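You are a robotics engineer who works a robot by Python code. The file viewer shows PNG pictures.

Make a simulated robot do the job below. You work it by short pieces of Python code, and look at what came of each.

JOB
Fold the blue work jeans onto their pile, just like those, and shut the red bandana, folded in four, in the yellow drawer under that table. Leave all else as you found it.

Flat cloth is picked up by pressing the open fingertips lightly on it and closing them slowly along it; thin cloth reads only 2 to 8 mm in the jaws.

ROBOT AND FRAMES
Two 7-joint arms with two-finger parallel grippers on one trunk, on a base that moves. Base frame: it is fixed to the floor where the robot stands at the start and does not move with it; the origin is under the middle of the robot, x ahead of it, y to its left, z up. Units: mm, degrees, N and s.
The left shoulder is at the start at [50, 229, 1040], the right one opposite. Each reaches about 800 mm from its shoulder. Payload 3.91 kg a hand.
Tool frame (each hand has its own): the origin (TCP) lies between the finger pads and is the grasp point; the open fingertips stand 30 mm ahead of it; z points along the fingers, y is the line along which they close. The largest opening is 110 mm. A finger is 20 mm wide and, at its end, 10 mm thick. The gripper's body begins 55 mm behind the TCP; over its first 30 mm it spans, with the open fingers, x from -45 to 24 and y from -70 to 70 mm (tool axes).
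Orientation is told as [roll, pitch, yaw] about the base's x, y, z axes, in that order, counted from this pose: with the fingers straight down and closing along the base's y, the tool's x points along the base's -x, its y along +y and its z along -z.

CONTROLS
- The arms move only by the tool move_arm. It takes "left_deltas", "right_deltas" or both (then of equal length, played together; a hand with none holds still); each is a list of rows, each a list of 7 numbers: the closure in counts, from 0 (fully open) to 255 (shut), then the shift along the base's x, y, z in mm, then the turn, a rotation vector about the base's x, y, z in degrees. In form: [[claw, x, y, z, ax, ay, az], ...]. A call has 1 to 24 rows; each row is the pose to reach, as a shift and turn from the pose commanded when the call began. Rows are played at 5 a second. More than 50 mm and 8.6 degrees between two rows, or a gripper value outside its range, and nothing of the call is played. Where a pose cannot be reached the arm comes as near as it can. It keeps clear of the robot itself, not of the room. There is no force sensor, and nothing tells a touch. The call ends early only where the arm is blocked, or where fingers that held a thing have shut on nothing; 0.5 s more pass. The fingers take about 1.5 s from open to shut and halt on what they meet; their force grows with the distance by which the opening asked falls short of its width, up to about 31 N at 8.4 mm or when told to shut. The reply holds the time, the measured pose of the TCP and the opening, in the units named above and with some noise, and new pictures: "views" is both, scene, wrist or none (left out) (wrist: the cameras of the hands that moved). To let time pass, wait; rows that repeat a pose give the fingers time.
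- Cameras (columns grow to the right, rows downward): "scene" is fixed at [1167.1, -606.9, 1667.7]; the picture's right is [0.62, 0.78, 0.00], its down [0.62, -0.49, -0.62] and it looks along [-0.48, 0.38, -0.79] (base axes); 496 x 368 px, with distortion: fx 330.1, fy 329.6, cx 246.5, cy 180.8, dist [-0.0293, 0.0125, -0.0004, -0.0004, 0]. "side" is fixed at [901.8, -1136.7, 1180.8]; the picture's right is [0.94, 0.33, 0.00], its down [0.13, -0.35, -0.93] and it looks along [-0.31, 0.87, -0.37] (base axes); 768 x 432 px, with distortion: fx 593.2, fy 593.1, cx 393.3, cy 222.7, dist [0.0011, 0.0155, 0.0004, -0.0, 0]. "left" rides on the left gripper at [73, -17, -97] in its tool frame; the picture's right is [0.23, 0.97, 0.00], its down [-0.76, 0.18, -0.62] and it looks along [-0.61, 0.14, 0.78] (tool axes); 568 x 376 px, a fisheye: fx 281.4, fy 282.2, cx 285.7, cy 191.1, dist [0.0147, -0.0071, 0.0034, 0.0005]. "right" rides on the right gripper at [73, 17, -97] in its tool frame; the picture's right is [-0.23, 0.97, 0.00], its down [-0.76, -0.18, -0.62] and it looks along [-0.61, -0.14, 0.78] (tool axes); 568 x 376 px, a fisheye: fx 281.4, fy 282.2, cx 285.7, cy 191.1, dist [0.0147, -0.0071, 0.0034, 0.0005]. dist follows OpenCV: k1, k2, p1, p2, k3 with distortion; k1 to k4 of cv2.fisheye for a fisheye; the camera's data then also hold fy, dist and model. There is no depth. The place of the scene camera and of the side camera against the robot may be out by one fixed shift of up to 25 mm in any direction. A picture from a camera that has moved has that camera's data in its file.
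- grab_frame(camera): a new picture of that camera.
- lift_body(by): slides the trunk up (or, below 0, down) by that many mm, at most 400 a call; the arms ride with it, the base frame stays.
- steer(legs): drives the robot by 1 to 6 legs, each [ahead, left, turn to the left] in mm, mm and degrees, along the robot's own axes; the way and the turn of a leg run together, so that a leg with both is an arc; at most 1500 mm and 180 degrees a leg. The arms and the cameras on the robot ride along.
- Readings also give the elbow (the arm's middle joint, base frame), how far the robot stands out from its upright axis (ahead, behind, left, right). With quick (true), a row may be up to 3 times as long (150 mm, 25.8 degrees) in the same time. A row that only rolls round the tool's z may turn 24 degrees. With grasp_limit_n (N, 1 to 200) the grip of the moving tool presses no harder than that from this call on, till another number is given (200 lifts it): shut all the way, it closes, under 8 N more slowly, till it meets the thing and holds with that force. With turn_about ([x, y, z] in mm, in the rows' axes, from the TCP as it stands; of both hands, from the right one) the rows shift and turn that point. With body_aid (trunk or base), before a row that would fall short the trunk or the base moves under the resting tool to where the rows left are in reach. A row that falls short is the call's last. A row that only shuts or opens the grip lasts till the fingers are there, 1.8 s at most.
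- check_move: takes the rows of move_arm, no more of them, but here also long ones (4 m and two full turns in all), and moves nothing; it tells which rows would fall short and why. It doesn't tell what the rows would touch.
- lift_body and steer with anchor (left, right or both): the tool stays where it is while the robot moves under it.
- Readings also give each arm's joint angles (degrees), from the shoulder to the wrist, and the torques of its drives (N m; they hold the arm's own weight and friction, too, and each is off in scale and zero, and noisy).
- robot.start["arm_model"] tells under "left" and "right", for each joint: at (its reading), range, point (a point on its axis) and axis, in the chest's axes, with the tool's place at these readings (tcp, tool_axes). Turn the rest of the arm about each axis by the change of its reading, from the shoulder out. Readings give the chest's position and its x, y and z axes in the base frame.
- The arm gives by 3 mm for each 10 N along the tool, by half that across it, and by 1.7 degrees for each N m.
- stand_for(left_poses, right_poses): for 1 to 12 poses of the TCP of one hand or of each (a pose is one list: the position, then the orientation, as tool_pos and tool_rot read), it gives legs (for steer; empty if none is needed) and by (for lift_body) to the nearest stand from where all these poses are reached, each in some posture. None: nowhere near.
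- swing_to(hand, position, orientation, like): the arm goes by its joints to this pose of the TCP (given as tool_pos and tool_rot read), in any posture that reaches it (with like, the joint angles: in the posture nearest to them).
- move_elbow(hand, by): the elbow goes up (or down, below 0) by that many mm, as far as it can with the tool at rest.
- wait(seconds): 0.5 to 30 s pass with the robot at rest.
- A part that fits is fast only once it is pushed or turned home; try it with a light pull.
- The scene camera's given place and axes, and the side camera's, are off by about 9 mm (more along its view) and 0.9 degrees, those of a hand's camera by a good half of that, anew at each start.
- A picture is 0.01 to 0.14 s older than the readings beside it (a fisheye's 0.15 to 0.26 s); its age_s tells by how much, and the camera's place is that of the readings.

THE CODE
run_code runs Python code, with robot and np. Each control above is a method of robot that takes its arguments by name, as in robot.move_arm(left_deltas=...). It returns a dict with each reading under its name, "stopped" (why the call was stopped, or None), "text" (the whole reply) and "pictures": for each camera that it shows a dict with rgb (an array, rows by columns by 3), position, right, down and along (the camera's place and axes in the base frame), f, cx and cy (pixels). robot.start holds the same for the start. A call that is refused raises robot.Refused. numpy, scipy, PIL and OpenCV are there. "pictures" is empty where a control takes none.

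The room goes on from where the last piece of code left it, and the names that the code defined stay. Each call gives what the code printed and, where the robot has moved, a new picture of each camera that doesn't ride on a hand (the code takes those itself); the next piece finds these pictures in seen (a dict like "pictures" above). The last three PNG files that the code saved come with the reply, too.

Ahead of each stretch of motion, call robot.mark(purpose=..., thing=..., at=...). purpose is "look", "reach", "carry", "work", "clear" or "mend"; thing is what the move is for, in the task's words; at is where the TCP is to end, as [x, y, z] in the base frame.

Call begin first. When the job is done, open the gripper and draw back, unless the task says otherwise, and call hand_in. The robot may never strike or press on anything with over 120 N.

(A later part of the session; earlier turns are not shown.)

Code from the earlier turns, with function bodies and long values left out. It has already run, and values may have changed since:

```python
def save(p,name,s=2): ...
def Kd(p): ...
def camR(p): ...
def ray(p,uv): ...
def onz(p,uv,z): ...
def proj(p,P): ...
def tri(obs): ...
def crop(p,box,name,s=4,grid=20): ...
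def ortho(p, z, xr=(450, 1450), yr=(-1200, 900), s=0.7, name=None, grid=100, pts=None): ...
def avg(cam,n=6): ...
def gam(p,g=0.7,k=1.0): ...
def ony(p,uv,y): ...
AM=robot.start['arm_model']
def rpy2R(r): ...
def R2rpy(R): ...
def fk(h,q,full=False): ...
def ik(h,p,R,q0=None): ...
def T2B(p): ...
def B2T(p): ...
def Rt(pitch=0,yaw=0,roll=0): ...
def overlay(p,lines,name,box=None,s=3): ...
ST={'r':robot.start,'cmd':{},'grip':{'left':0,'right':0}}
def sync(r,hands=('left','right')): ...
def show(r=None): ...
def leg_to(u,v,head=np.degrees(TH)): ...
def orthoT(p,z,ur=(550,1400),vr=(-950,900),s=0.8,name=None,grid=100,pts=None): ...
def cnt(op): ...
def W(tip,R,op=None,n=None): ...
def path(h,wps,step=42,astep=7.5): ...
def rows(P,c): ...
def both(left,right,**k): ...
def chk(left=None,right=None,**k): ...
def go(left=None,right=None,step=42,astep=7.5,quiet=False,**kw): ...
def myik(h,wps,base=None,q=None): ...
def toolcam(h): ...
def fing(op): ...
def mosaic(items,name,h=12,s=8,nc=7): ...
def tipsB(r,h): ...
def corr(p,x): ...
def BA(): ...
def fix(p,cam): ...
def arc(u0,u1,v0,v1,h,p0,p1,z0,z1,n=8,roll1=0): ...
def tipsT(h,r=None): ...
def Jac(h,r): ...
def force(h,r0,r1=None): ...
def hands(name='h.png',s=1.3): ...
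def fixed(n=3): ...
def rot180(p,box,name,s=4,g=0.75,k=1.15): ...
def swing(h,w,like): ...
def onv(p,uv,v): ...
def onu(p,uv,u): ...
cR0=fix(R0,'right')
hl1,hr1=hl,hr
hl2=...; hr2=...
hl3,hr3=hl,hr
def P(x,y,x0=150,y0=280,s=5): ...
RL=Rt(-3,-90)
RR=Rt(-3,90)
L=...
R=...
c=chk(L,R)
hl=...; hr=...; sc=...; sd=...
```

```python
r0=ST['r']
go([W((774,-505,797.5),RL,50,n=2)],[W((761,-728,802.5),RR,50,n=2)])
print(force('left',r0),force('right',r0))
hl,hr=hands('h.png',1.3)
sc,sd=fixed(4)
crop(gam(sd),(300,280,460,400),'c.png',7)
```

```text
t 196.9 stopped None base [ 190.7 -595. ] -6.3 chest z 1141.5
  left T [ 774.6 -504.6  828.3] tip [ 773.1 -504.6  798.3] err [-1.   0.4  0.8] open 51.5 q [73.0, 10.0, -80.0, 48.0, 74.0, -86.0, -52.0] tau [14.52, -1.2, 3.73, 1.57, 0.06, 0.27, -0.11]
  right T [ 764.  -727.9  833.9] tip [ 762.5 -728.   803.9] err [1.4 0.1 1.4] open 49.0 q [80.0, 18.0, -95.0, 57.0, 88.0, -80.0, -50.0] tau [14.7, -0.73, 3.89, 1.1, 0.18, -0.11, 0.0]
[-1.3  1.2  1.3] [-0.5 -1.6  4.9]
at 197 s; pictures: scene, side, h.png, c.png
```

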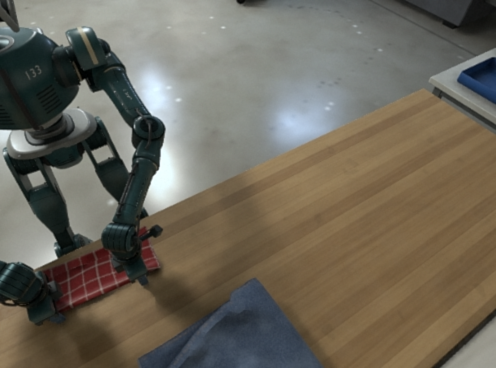

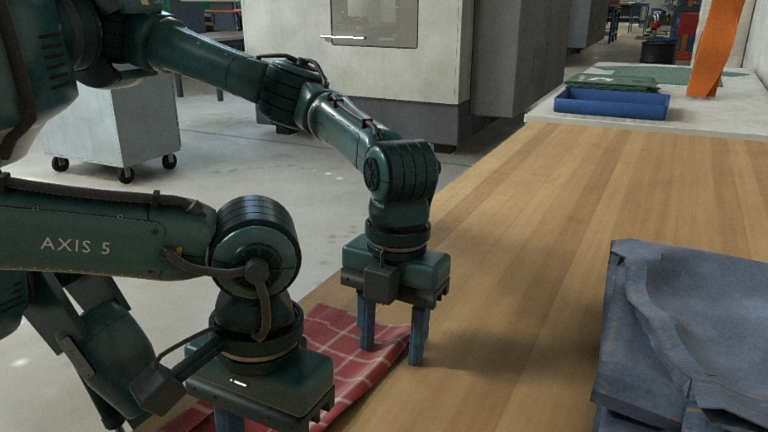

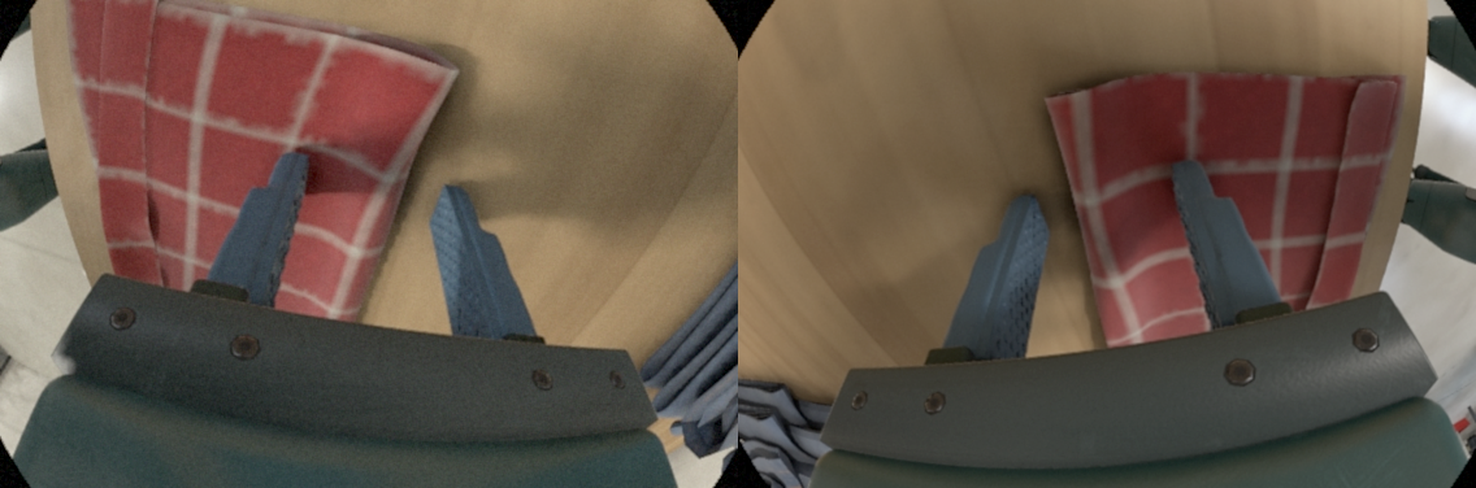

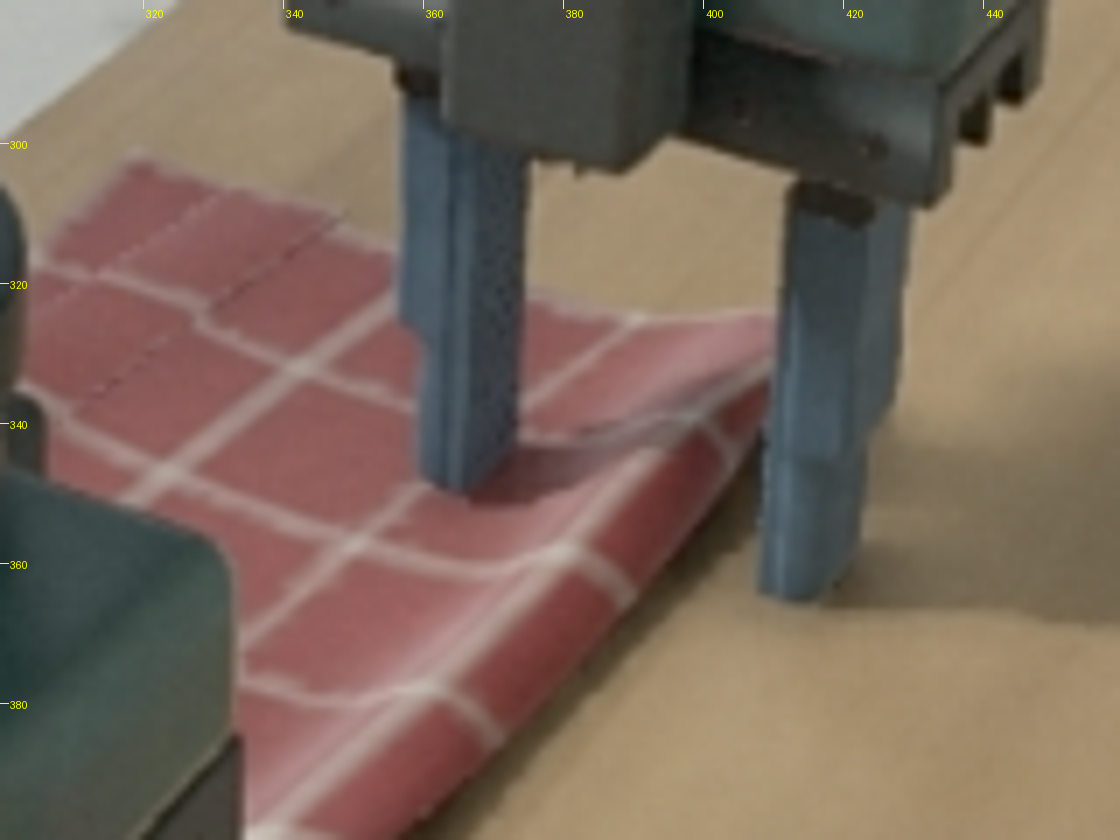

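```python
go([W((774,-505,797),RL,0,n=9),W((774,-505,797),RL,0,n=1)],[W((761,-728,803.5),RR,0,n=9),W((761,-728,803.5),RR,0,n=1)])
hl,hr=hands('h.png',1.3)
sc,sd=fixed(4)
crop(gam(sd),(120,280,460,432),'c.png',4.2)
orthoT(gam(sc),807,(580,820),(-800,-400),3,'b.png',20)
```

```text
t 205.5 stopped None base [ 190.7 -595. ] -6.3 chest z 1141.5
  left T [ 775.2 -505.7  829.9] tip [ 773.6 -505.7  799.9] err [-0.4 -0.7  2.9] open 6.4 q [73.0, 9.0, -79.0, 47.0, 74.0, -87.0, -53.0] tau [12.5, -0.17, 2.8, 0.78, -0.22, -0.05, -0.13]
  right T [ 762.4 -727.9  833.7] tip [ 760.9 -727.9  803.7] err [-0.2  0.1  0.2] open 1.8 q [80.0, 18.0, -95.0, 58.0, 88.0, -80.0, -50.0] tau [16.44, -0.47, 4.95, 1.25, 0.08, -0.11, 0.02]
at 206 s; pictures: scene, side, h.png, c.png, b.png
```

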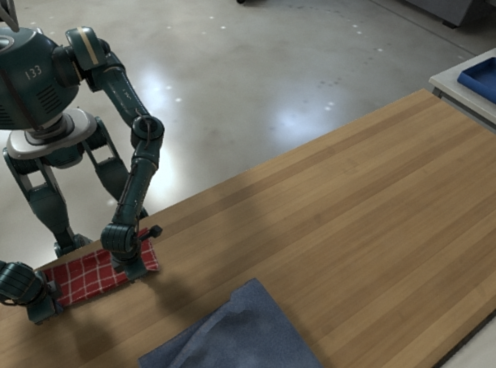

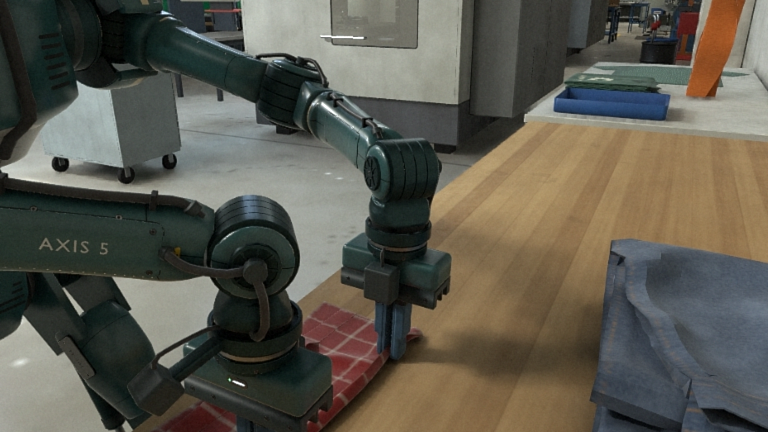

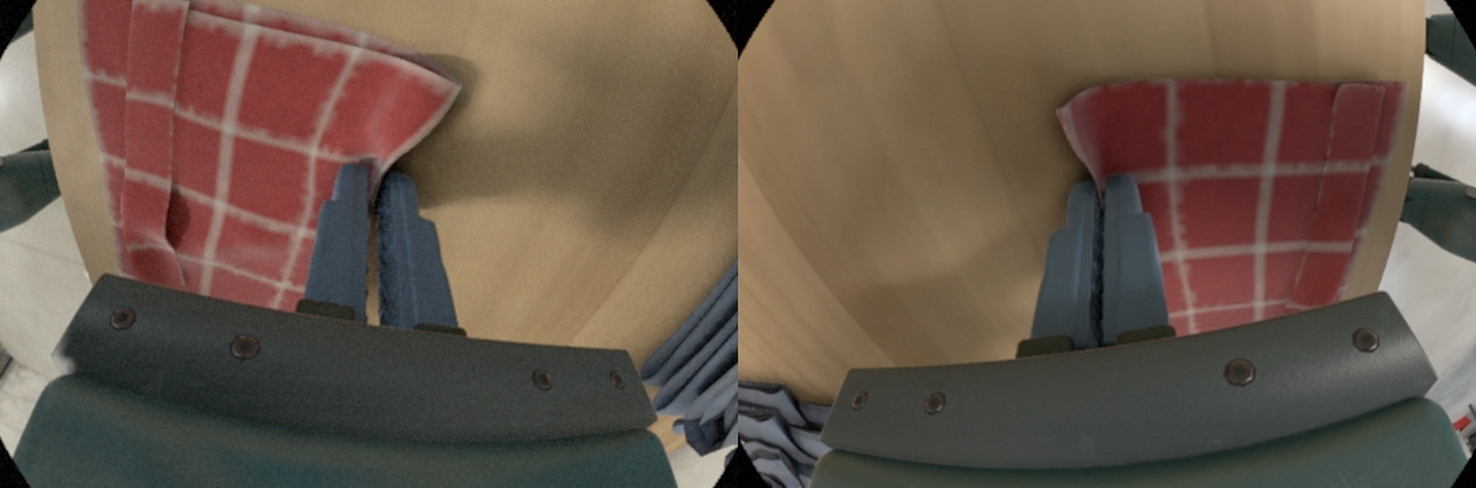

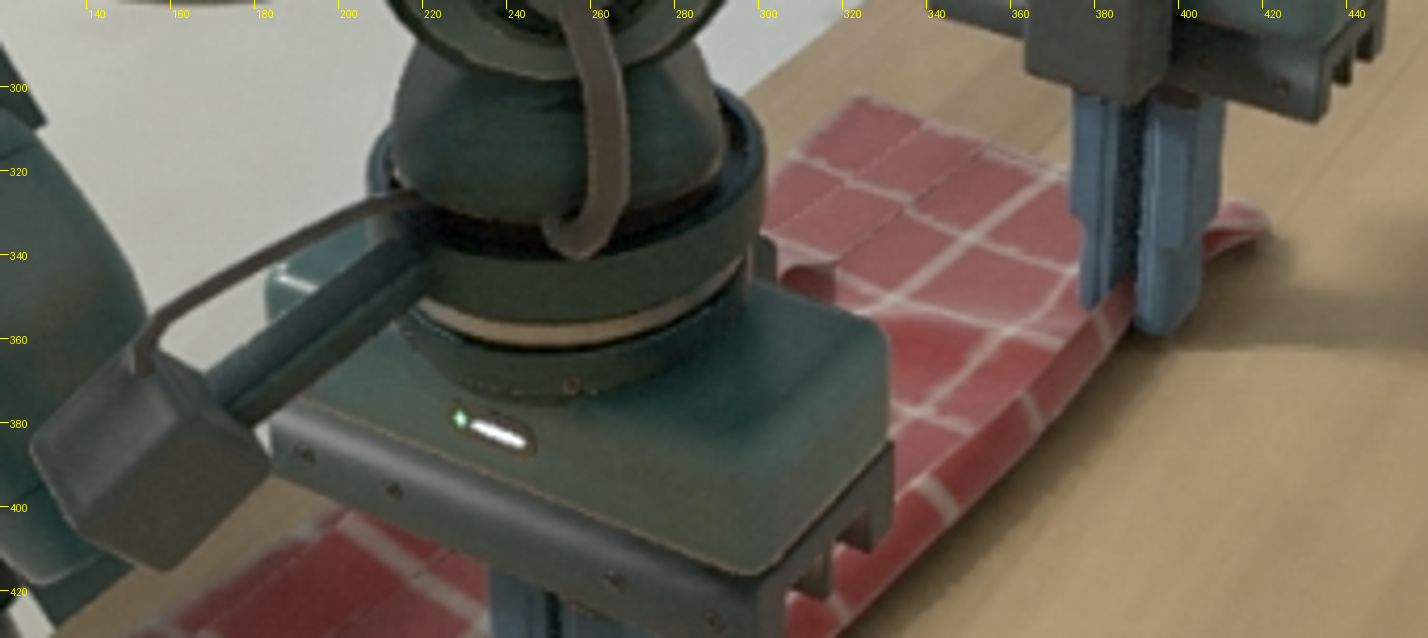

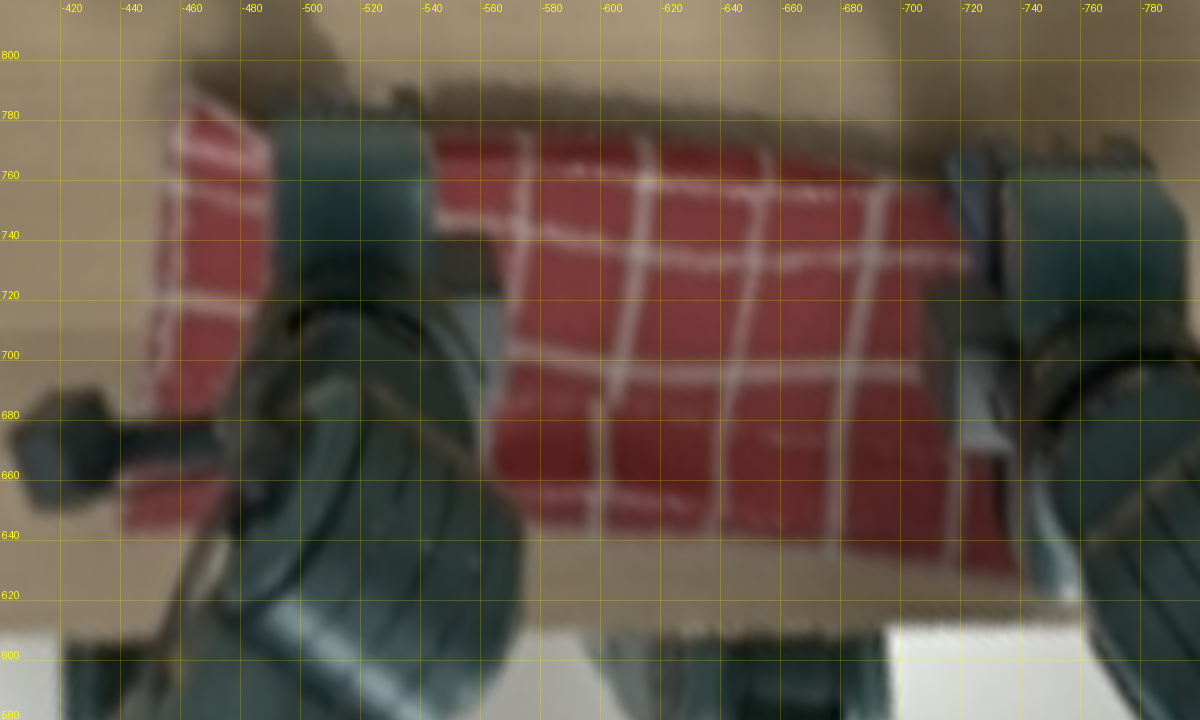

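```python
L=[W((772,-506,820),Rt(0,-90),n=1),W((780,-506,985),Rt(12,-90),n=4)]
R=[W((762,-727,825),Rt(0,90),n=1),W((778,-727,990),Rt(12,90),n=4)]
c=chk(L,R)
if 'short' not in c['text']:
    go(L,R)
    hl,hr=hands('h.png',1.3)
    sc,sd=fixed(4)
    crop(gam(sd),(180,130,520,432),'c.png',3.5)
    crop(gam(sc),(0,170,220,368),'b.png',5)
```

```text
5 rows: every row is in reach
t 207.1 stopped None base [ 190.7 -595. ] -6.3 chest z 1140.7
  left T [ 773.5 -506.1 1014.5] tip [ 779.7 -506.1  985.1] err [-0.2 -0.1  0.2] open 1.8 q [89.0, 19.0, -77.0, 72.0, 76.0, -95.0, -39.0] tau [14.22, -0.98, 5.52, 0.33, -0.26, 0.09, -0.09]
  right T [ 772.7 -726.8 1019.5] tip [ 778.9 -726.8  990.1] err [1.  0.2 0.2] open 1.8 q [99.0, 26.0, -92.0, 76.0, 88.0, -86.0, -40.0] tau [15.48, -0.04, 5.91, -0.22, -0.16, 0.19, 0.04]
at 208 s; pictures: scene, side, h.png, c.png, b.png
```

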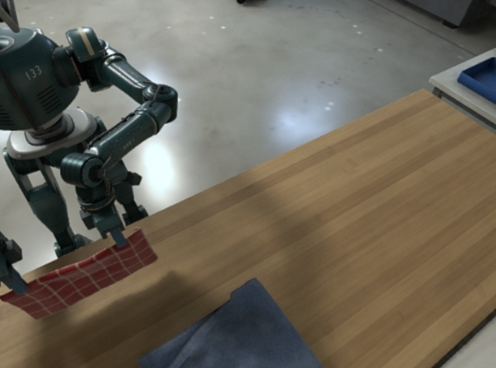

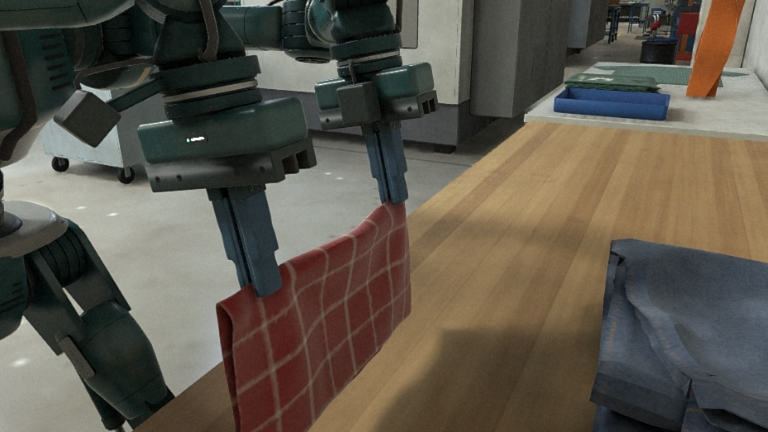

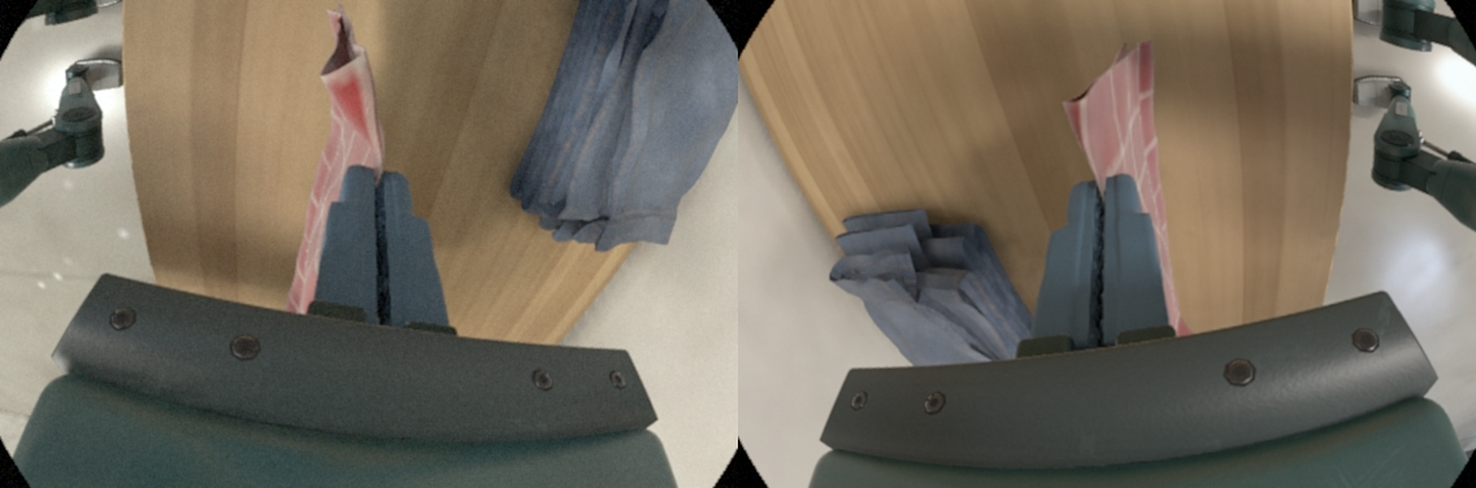

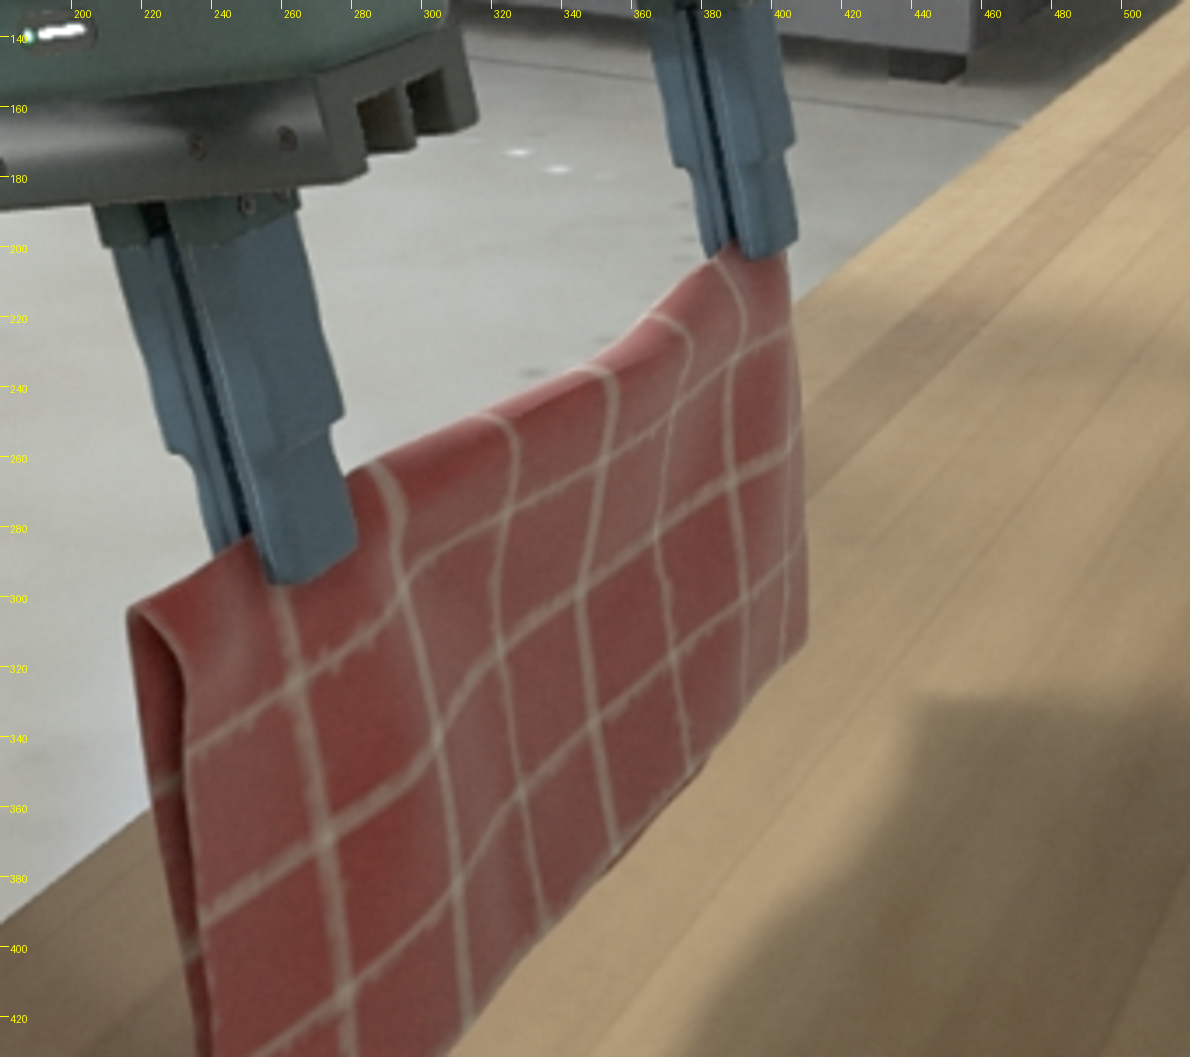

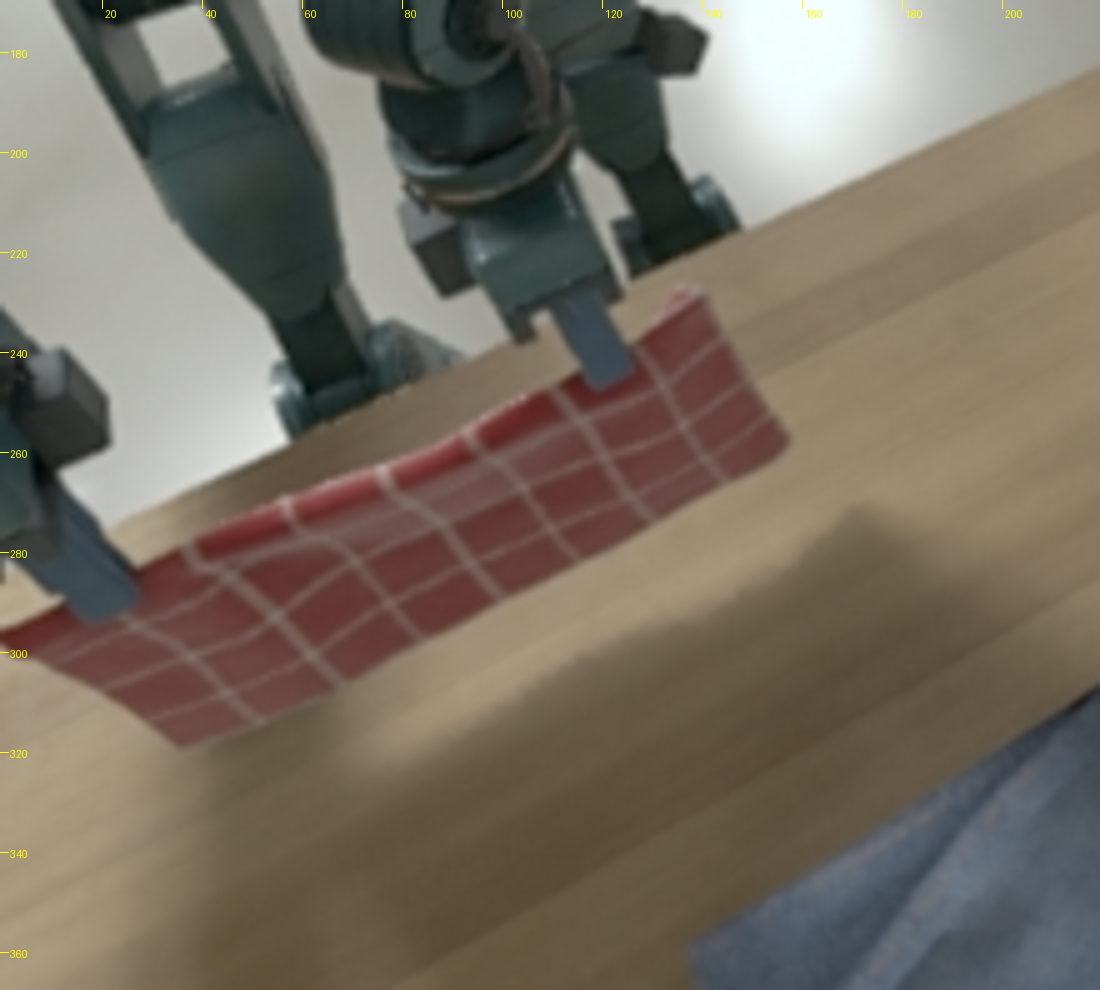

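```python
al=fix(avg('left',8),'left');ar=fix(avg('right',8),'right')
crop(gam(al),(200,0,330,250),'a.png',5)
crop(gam(ar),(230,15,370,270),'b.png',5)
sc,sd=fixed(8)
crop(gam(sd),(200,290,430,432),'c.png',6)
```

```text
at 208 s; pictures: a.png, b.png, c.png
```

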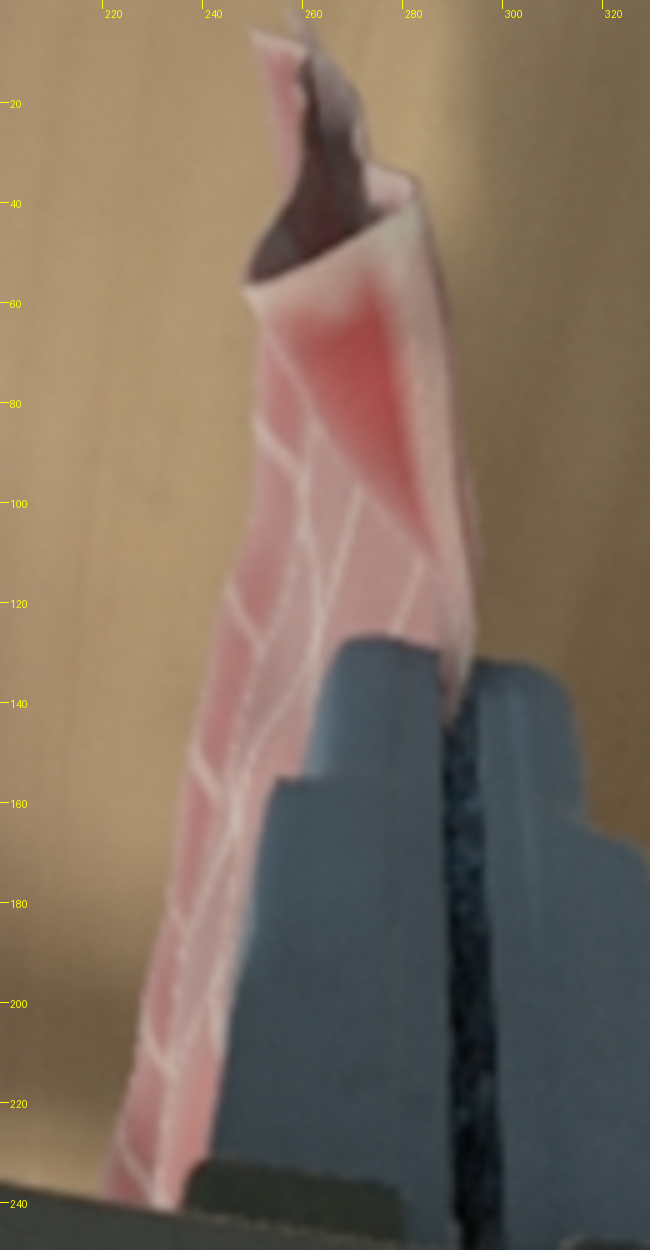

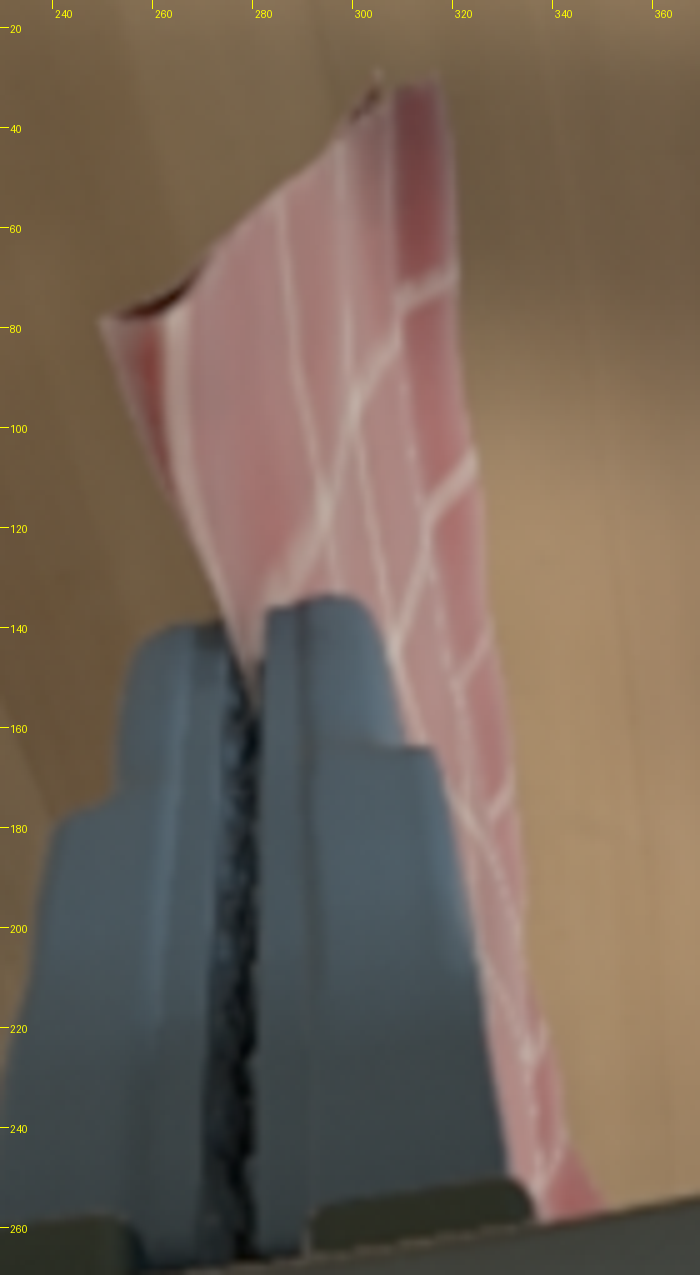

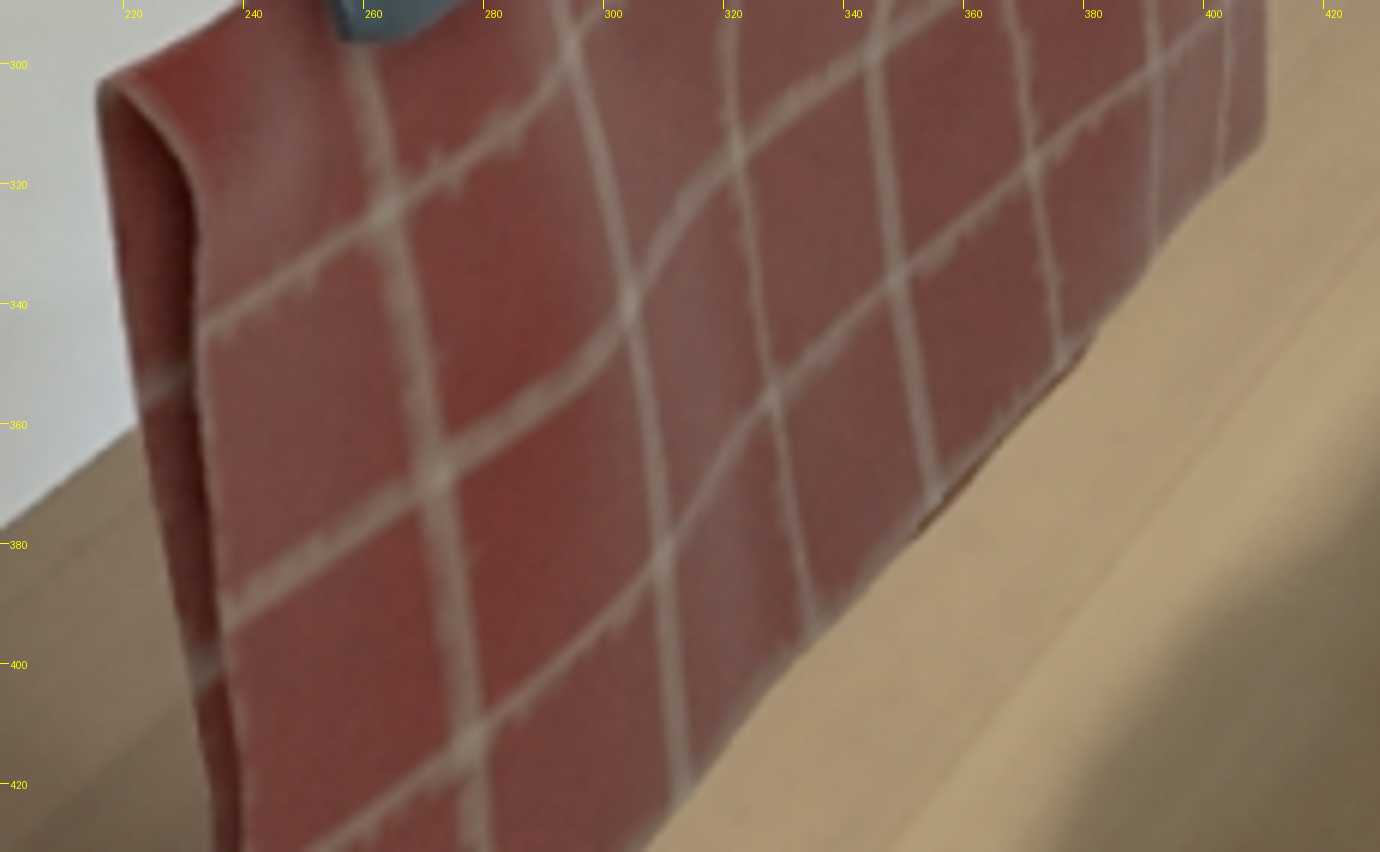

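```python
crop(gam(hr2),(400,0,568,260),'a.png',5)
crop(gam(hr3),(370,0,520,260),'b.png',5)
crop(gam(hl3),(70,40,190,240),'c.png',6)
for p in (hl1,hr1,hl2,hr2,hl3,hr3,cR0): print(B2T(p['position']).round())
```

```text
[ 630. -389.  967.]
[ 617. -826.  968.]
[ 567. -384.  871.]
[ 560. -821.  871.]
[ 534. -381.  944.]
[ 527. -819.  945.]
[ 321. -134. 1079.]
at 208 s; pictures: a.png, b.png, c.png
```

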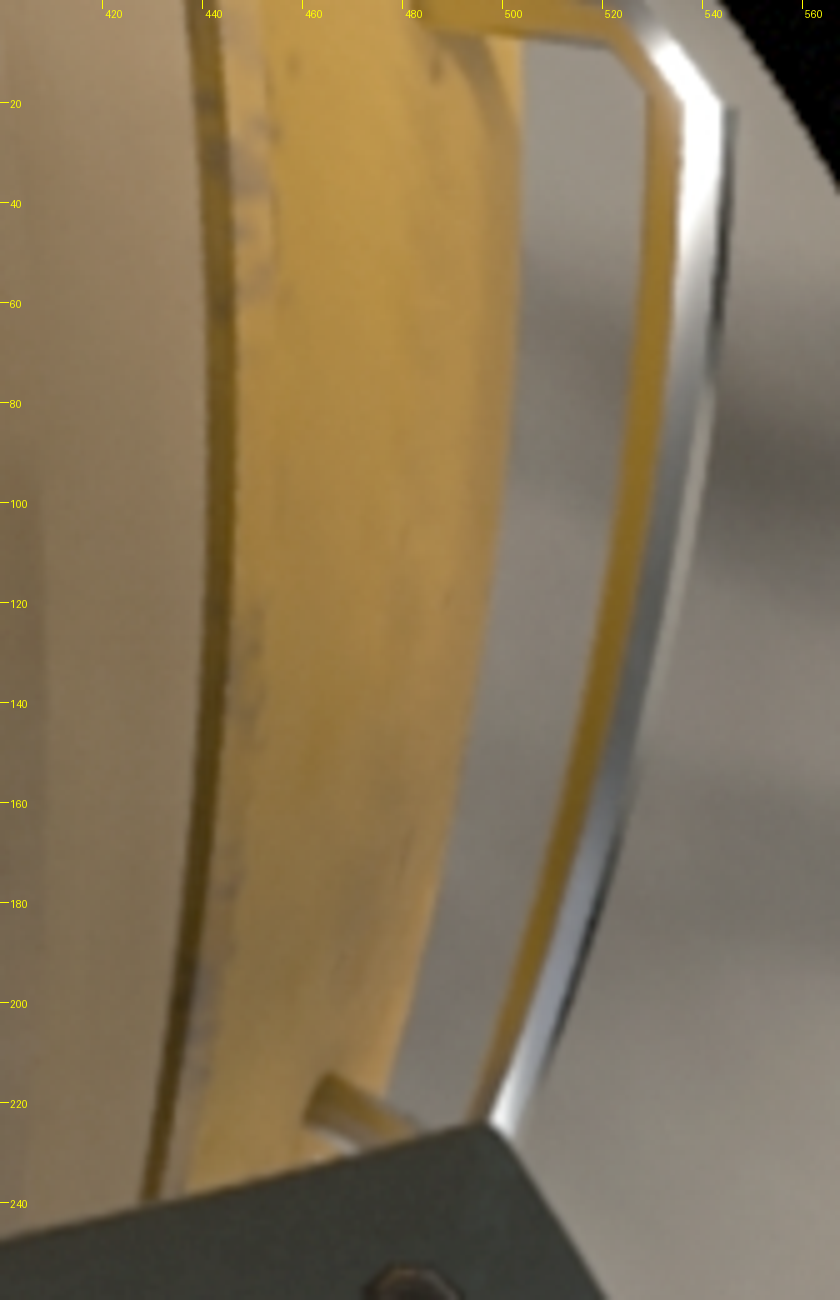

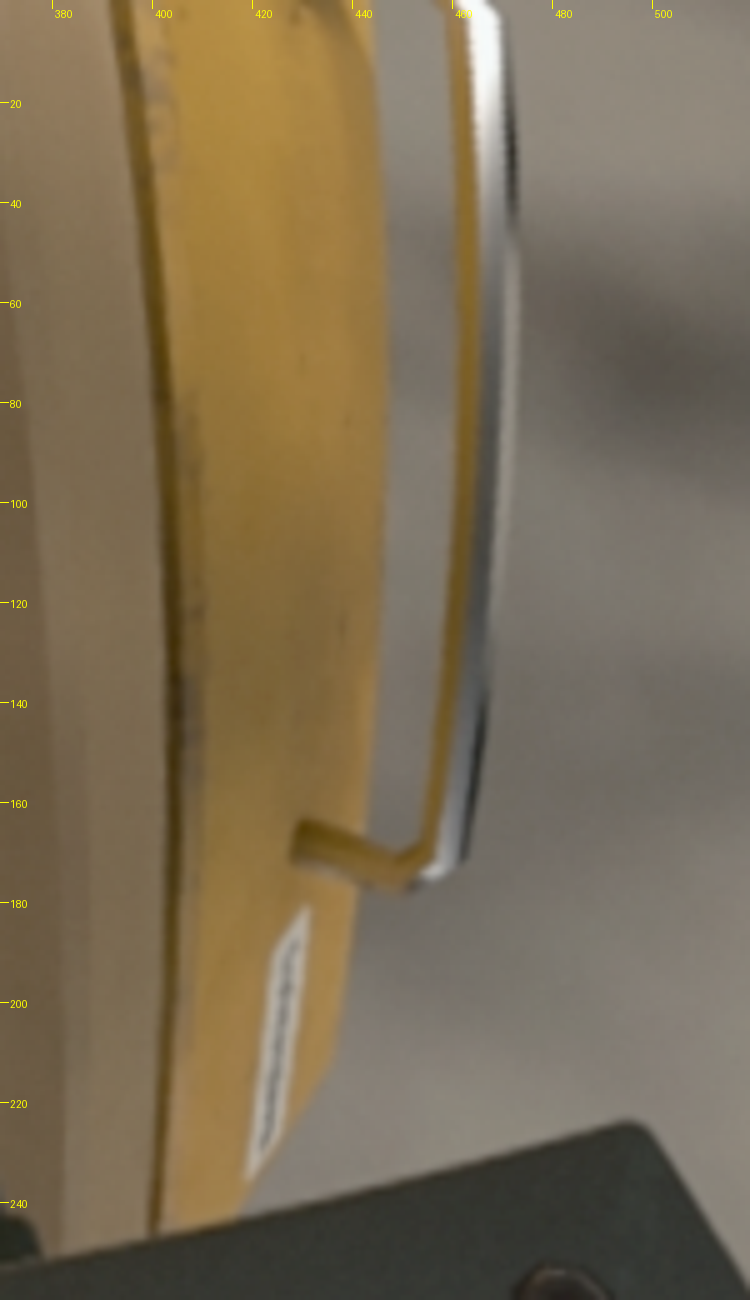

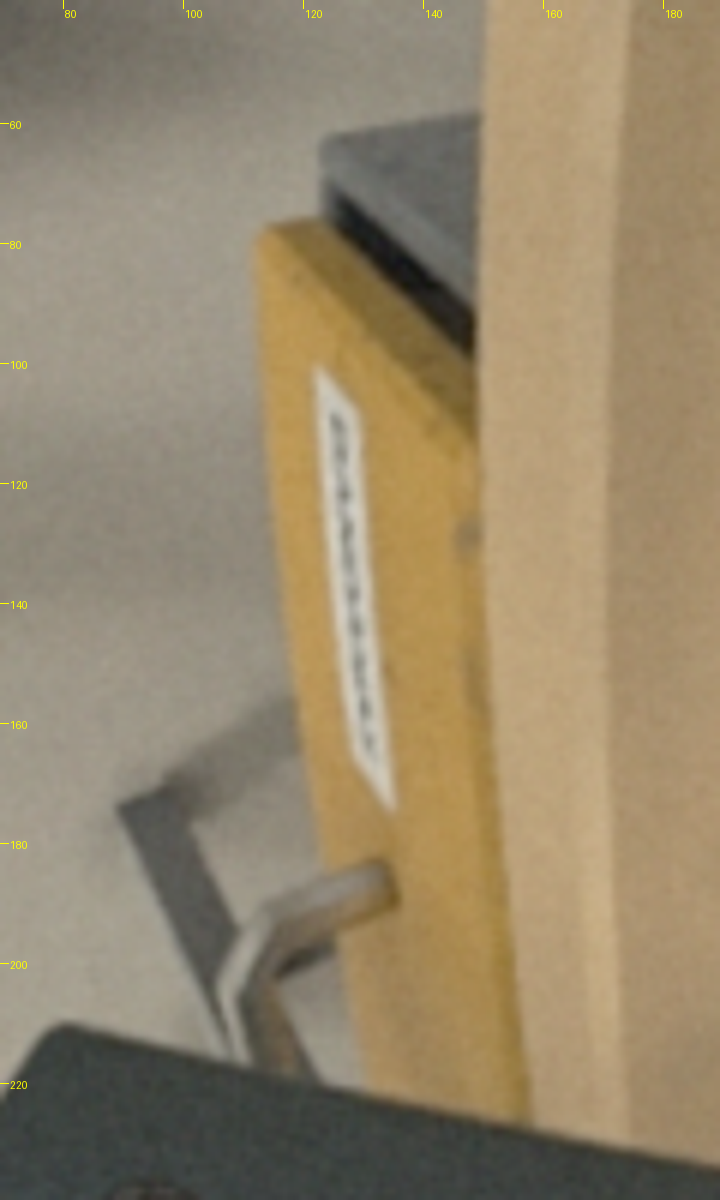

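```python
def T3(obs):
    X,e=tri([(p,np.array(uv,float)) for p,uv in obs]);return B2T(X).round(1),e
print('left leg root',T3([(hr2,(463,219)),(hr3,(429,167.5)),(hl3,(133,186.5))]))
print('left bar end',T3([(hr1,(489.5,171)),(hr3,(458,170)),(hl3,(109.5,204))]))
print('right bar end',T3([(hr1,(504.5,14)),(hr2,(537,20)),(hr3,(464,3))]))
print('label corners',T3([(hr3,(431,180.5)),(hl3,(128,167))]),T3([(hr3,(419,235)),(hl3,(129,107))]))
# lines along v: intersect planes in (u,z)
def line_uz(obs):
    A=[];b=[]
    for p,uv in obs:
        d=B2T(ray(p,np.array(uv,float)));o=B2T(p['position']);n=np.array([d[2],-d[0]]);n/=np.linalg.norm(n);A.append(n);b.append(n@o[[0,2]])
    A=np.array(A);b=np.array(b);x=np.linalg.lstsq(A,b,rcond=None)[0];return x.round(1),(A@x-b).round(1)
print('bar',line_uz([(hr1,(503.5,80)),(hr2,(533.5,80)),(hr3,(467,80)),(hr2,(515,180)),(hr3,(463.5,130))]))
print('front bottom',line_uz([(hr2,(502,80)),(hr3,(446.5,80))]),'front top',line_uz([(hr2,(446,80)),(hr3,(403,80))]))
for uf in (605,612,620):
    print(uf,'bottom',onu(hr3,np.array([446.5,80.]),uf),onu(hr2,np.array([502,80.]),uf),'top',onu(hr3,np.array([403,80.]),uf),onu(hr2,np.array([446,80.]),uf),'left-bottom corner',onu(hl3,np.array([112,78.]),uf),onu(hr3,np.array([436,210.]),uf))
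crop(gam(cR0),(0,0,568,376),'a.png',2.5)
```

```text
left leg root (array([ 618.1, -615.3,  665.6]), [6.8, 2.2, 8.2])
left bar end (array([ 581. , -624.9,  667. ]), [5.8, 1.9, 6.9])
right bar end (array([ 587.5, -802.7,  657.5]), [1.1, 2.5, 2.1])
label corners (array([ 613.5, -589.2,  657.8]), [4.4, 4.4]) (array([ 615.3, -502.8,  677.1]), [3.6, 3.6])
bar (array([586.6, 654.2]), array([-1.1,  3.4, -2.1,  1.8, -2.1]))
front bottom (array([692.1, 345. ]), array([-0., -0.])) front top (array([565.1, 860.7]), array([-0., -0.]))
605 bottom [ 605. -724.  661.] [ 605. -766.  692.] top [ 605. -757.  773.] [ 605. -787.  777.] left-bottom corner [ 605. -482.  635.] [ 605. -543.  659.]
612 bottom [ 612. -716.  636.] [ 612. -757.  664.] top [ 612. -752.  757.] [ 612. -782.  762.] left-bottom corner [ 612. -492.  605.] [ 612. -518.  633.]
620 bottom [ 620. -706.  607.] [ 620. -748.  632.] top [ 620. -745.  740.] [ 620. -776.  745.] left-bottom corner [ 620. -503.  570.] [ 620. -490.  604.]
at 208 s; pictures: a.png
```

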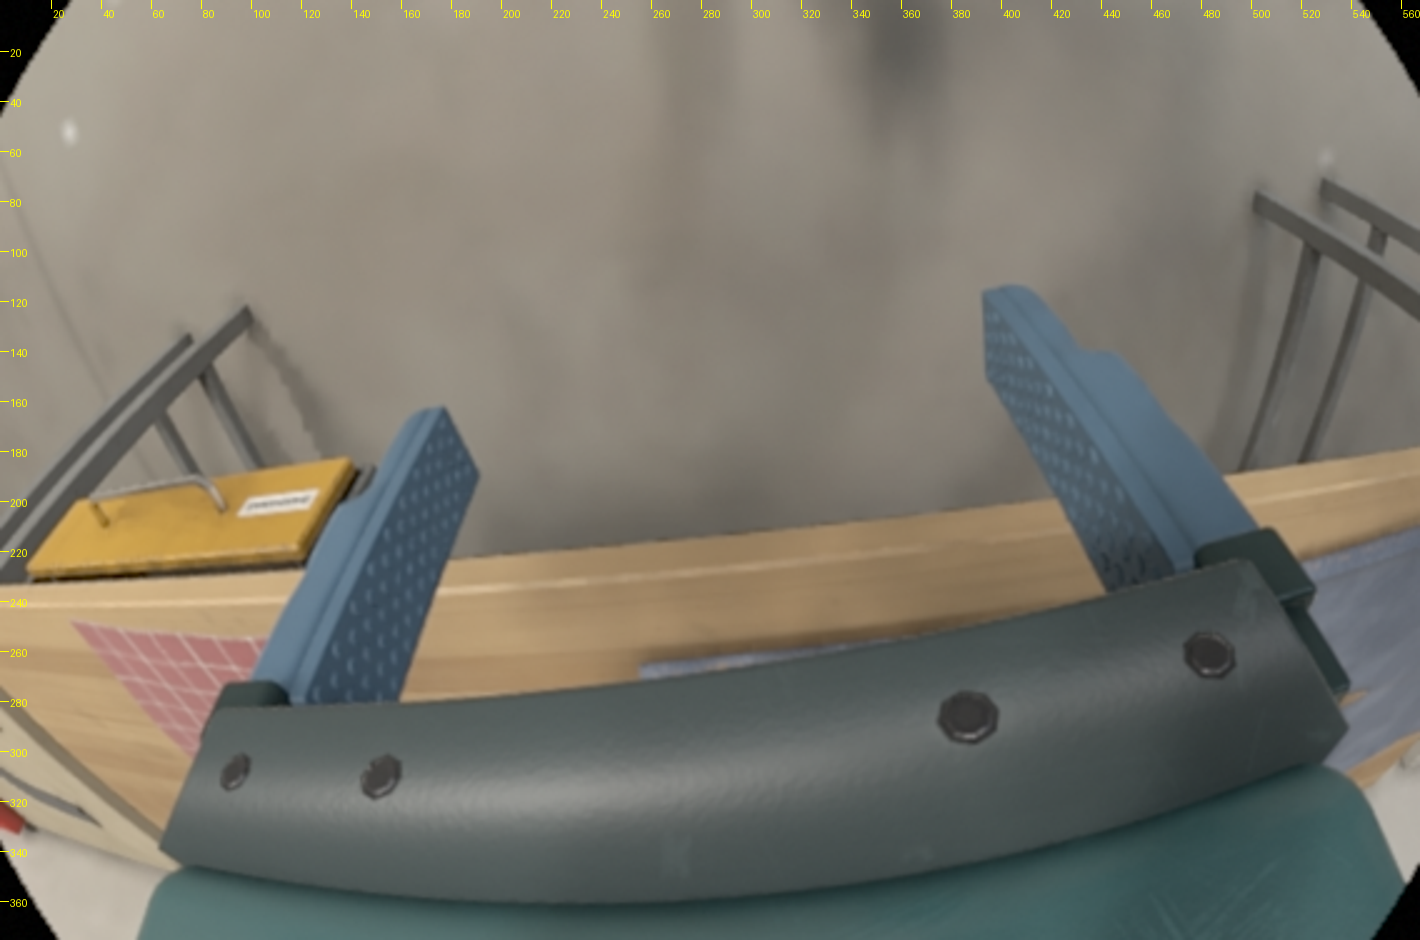

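```python
def LR(u,z,p,dv=0,op=None,n=None): return W((u,-506+dv,z),Rt(p,-90),op,n),W((u,-727+dv,z+5),Rt(p,90),op,n)
seq=[LR(690,985,18,-4,n=3),LR(622,975,22,-8,n=2),LR(596,955,22,-10,n=1),LR(598,938,20,-10,n=1),LR(640,922,14,-10,n=2),LR(700,878,5,-10,n=3),LR(748,828,-3,-10,n=3),LR(768,808,-6,-10,n=2),LR(773,804,-6,-10,n=1)]
L=[s[0] for s in seq];R=[s[1] for s in seq]
c=chk(L,R)
myik('left',L);myik('right',R)
print(np.array(AM['left']['range']).tolist(),np.array(AM['right']['range']).tolist())
print(ST['r']['text'][-900:])
```

```text
18 rows: every row is in reach
left [ 681. -510. 1014.] err 0.0 [88.0, 12.0, -78.0, 90.0, 72.0, -94.0, -27.0]
left [ 611. -514. 1003.] err 0.0 [86.0, 17.0, -79.0, 110.0, 68.0, -96.0, -13.0]
left [ 585. -516.  983.] err 0.0 [84.0, 18.0, -81.0, 116.0, 66.0, -97.0, -9.0]
left [ 588. -516.  966.] err 0.0 [82.0, 18.0, -82.0, 114.0, 66.0, -95.0, -10.0]
left [ 633. -516.  951.] err 0.0 [81.0, 14.0, -81.0, 99.0, 69.0, -93.0, -20.0]
left [ 697. -516.  908.] err 0.0 [79.0, 5.0, -82.0, 72.0, 73.0, -90.0, -37.0]
left [ 750. -516.  858.] err 0.0 [77.0, -12.0, -82.0, 32.0, 76.0, -88.0, -59.0]
left [ 771. -516.  838.] err 17.2 [78.0, -21.0, -90.0, 11.0, 86.0, -84.0, -70.0]
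left [ 776. -516.  834.] err 21.8 [78.0, -21.0, -90.0, 11.0, 86.0, -83.0, -71.0]
right [ 681. -731. 1019.] err 0.0 [102.0, 57.0, -92.0, 119.0, 82.0, -89.0, -16.0]
right [ 611. -735. 1008.] err 0.0 [102.0, 62.0, -92.0, 137.0, 78.0, -90.0, -3.0]
right [ 585. -737.  988.] err 1.1 [111.0, 62.0, -107.0, 142.0, 76.0, -85.0, 3.0]
right [ 588. -737.  971.] err 0.0 [109.0, 62.0, -108.0, 141.0, 74.0, -83.0, 2.0]
right [ 633. -737.  956.] err 0.0 [106.0, 60.0, -108.0, 128.0, 80.0, -79.0, -9.0]
right [ 697. -737.  913.] err 0.0 [99.0, 53.0, -109.0, 106.0, 87.0, -76.0, -24.0]
right [ 750. -737.  863.] err 0.0 [91.0, 44.0, -107.0, 83.0, 95.0, -75.0, -39.0]
right [ 771. -737.  843.] err 0.0 [87.0, 39.0, -107.0, 72.0, 98.0, -76.0, -45.0]
right [ 776. -737.  839.] err 0.0 [87.0, 38.0, -106.0, 70.0, 98.0, -76.0, -46.0]
[[-66.0, 170.0], [-23.0, 147.0], [-147.0, 147.0], [2.0, 144.0], [-164.0, 164.0], [-115.0, 115.0], [-172.0, 172.0]] [[-66.0, 170.0], [-23.0, 147.0], [-147.0, 147.0], [2.0, 144.0], [-164.0, 164.0], [-115.0, 115.0], [-172.0, 172.0]]
ol_pos: [712.3, -589.2, 1014.5]
left_tool_rot: [11.8, 0.0, -96.4]
left_opening: 1.8
left_joint angles: [88.9, 19.3, -76.6, 72.5, 75.6, -94.8, -38.8]
left_joint torques: [14.22, -0.98, 5.52, 0.33, -0.26, 0.09, -0.09]
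left_elbow: [504.9, -343.0, 1139.9]
right_tool_pos: [686.9, -808.4, 1019.5]
right_tool_rot: [-11.9, -0.1, 83.5]
right_opening: 1.8
right_joint angles: [99.0, 25.7, -92.5, 75.6, 88.4, -85.7, -39.9]
right_joint torques: [15.48, -0.04, 5.91, -0.22, -0.16, 0.19, 0.04]
right_elbow: [416.9, -996.0, 1185.0]
left joints allow a turn about the tool's z of: [130.0, -220.0]
right joints allow a turn about the tool's z of: [210.0, -130.0]
trunk travel left (down, up): [-361.0, 142.0]
robot x, y, heading: [123.2, -612.6, -6.3]
stands out: [620.0, 300.0, 380.0, 410.0]
chest position: [123.6, -615.1, 1140.7]
chest axes: [[0.9937, -0.1123, 0.0], [0.1123, 0.9937, 0.0001], [0.0, -0.0001, 1.0]]
at 208 s; pictures: scene, side
```

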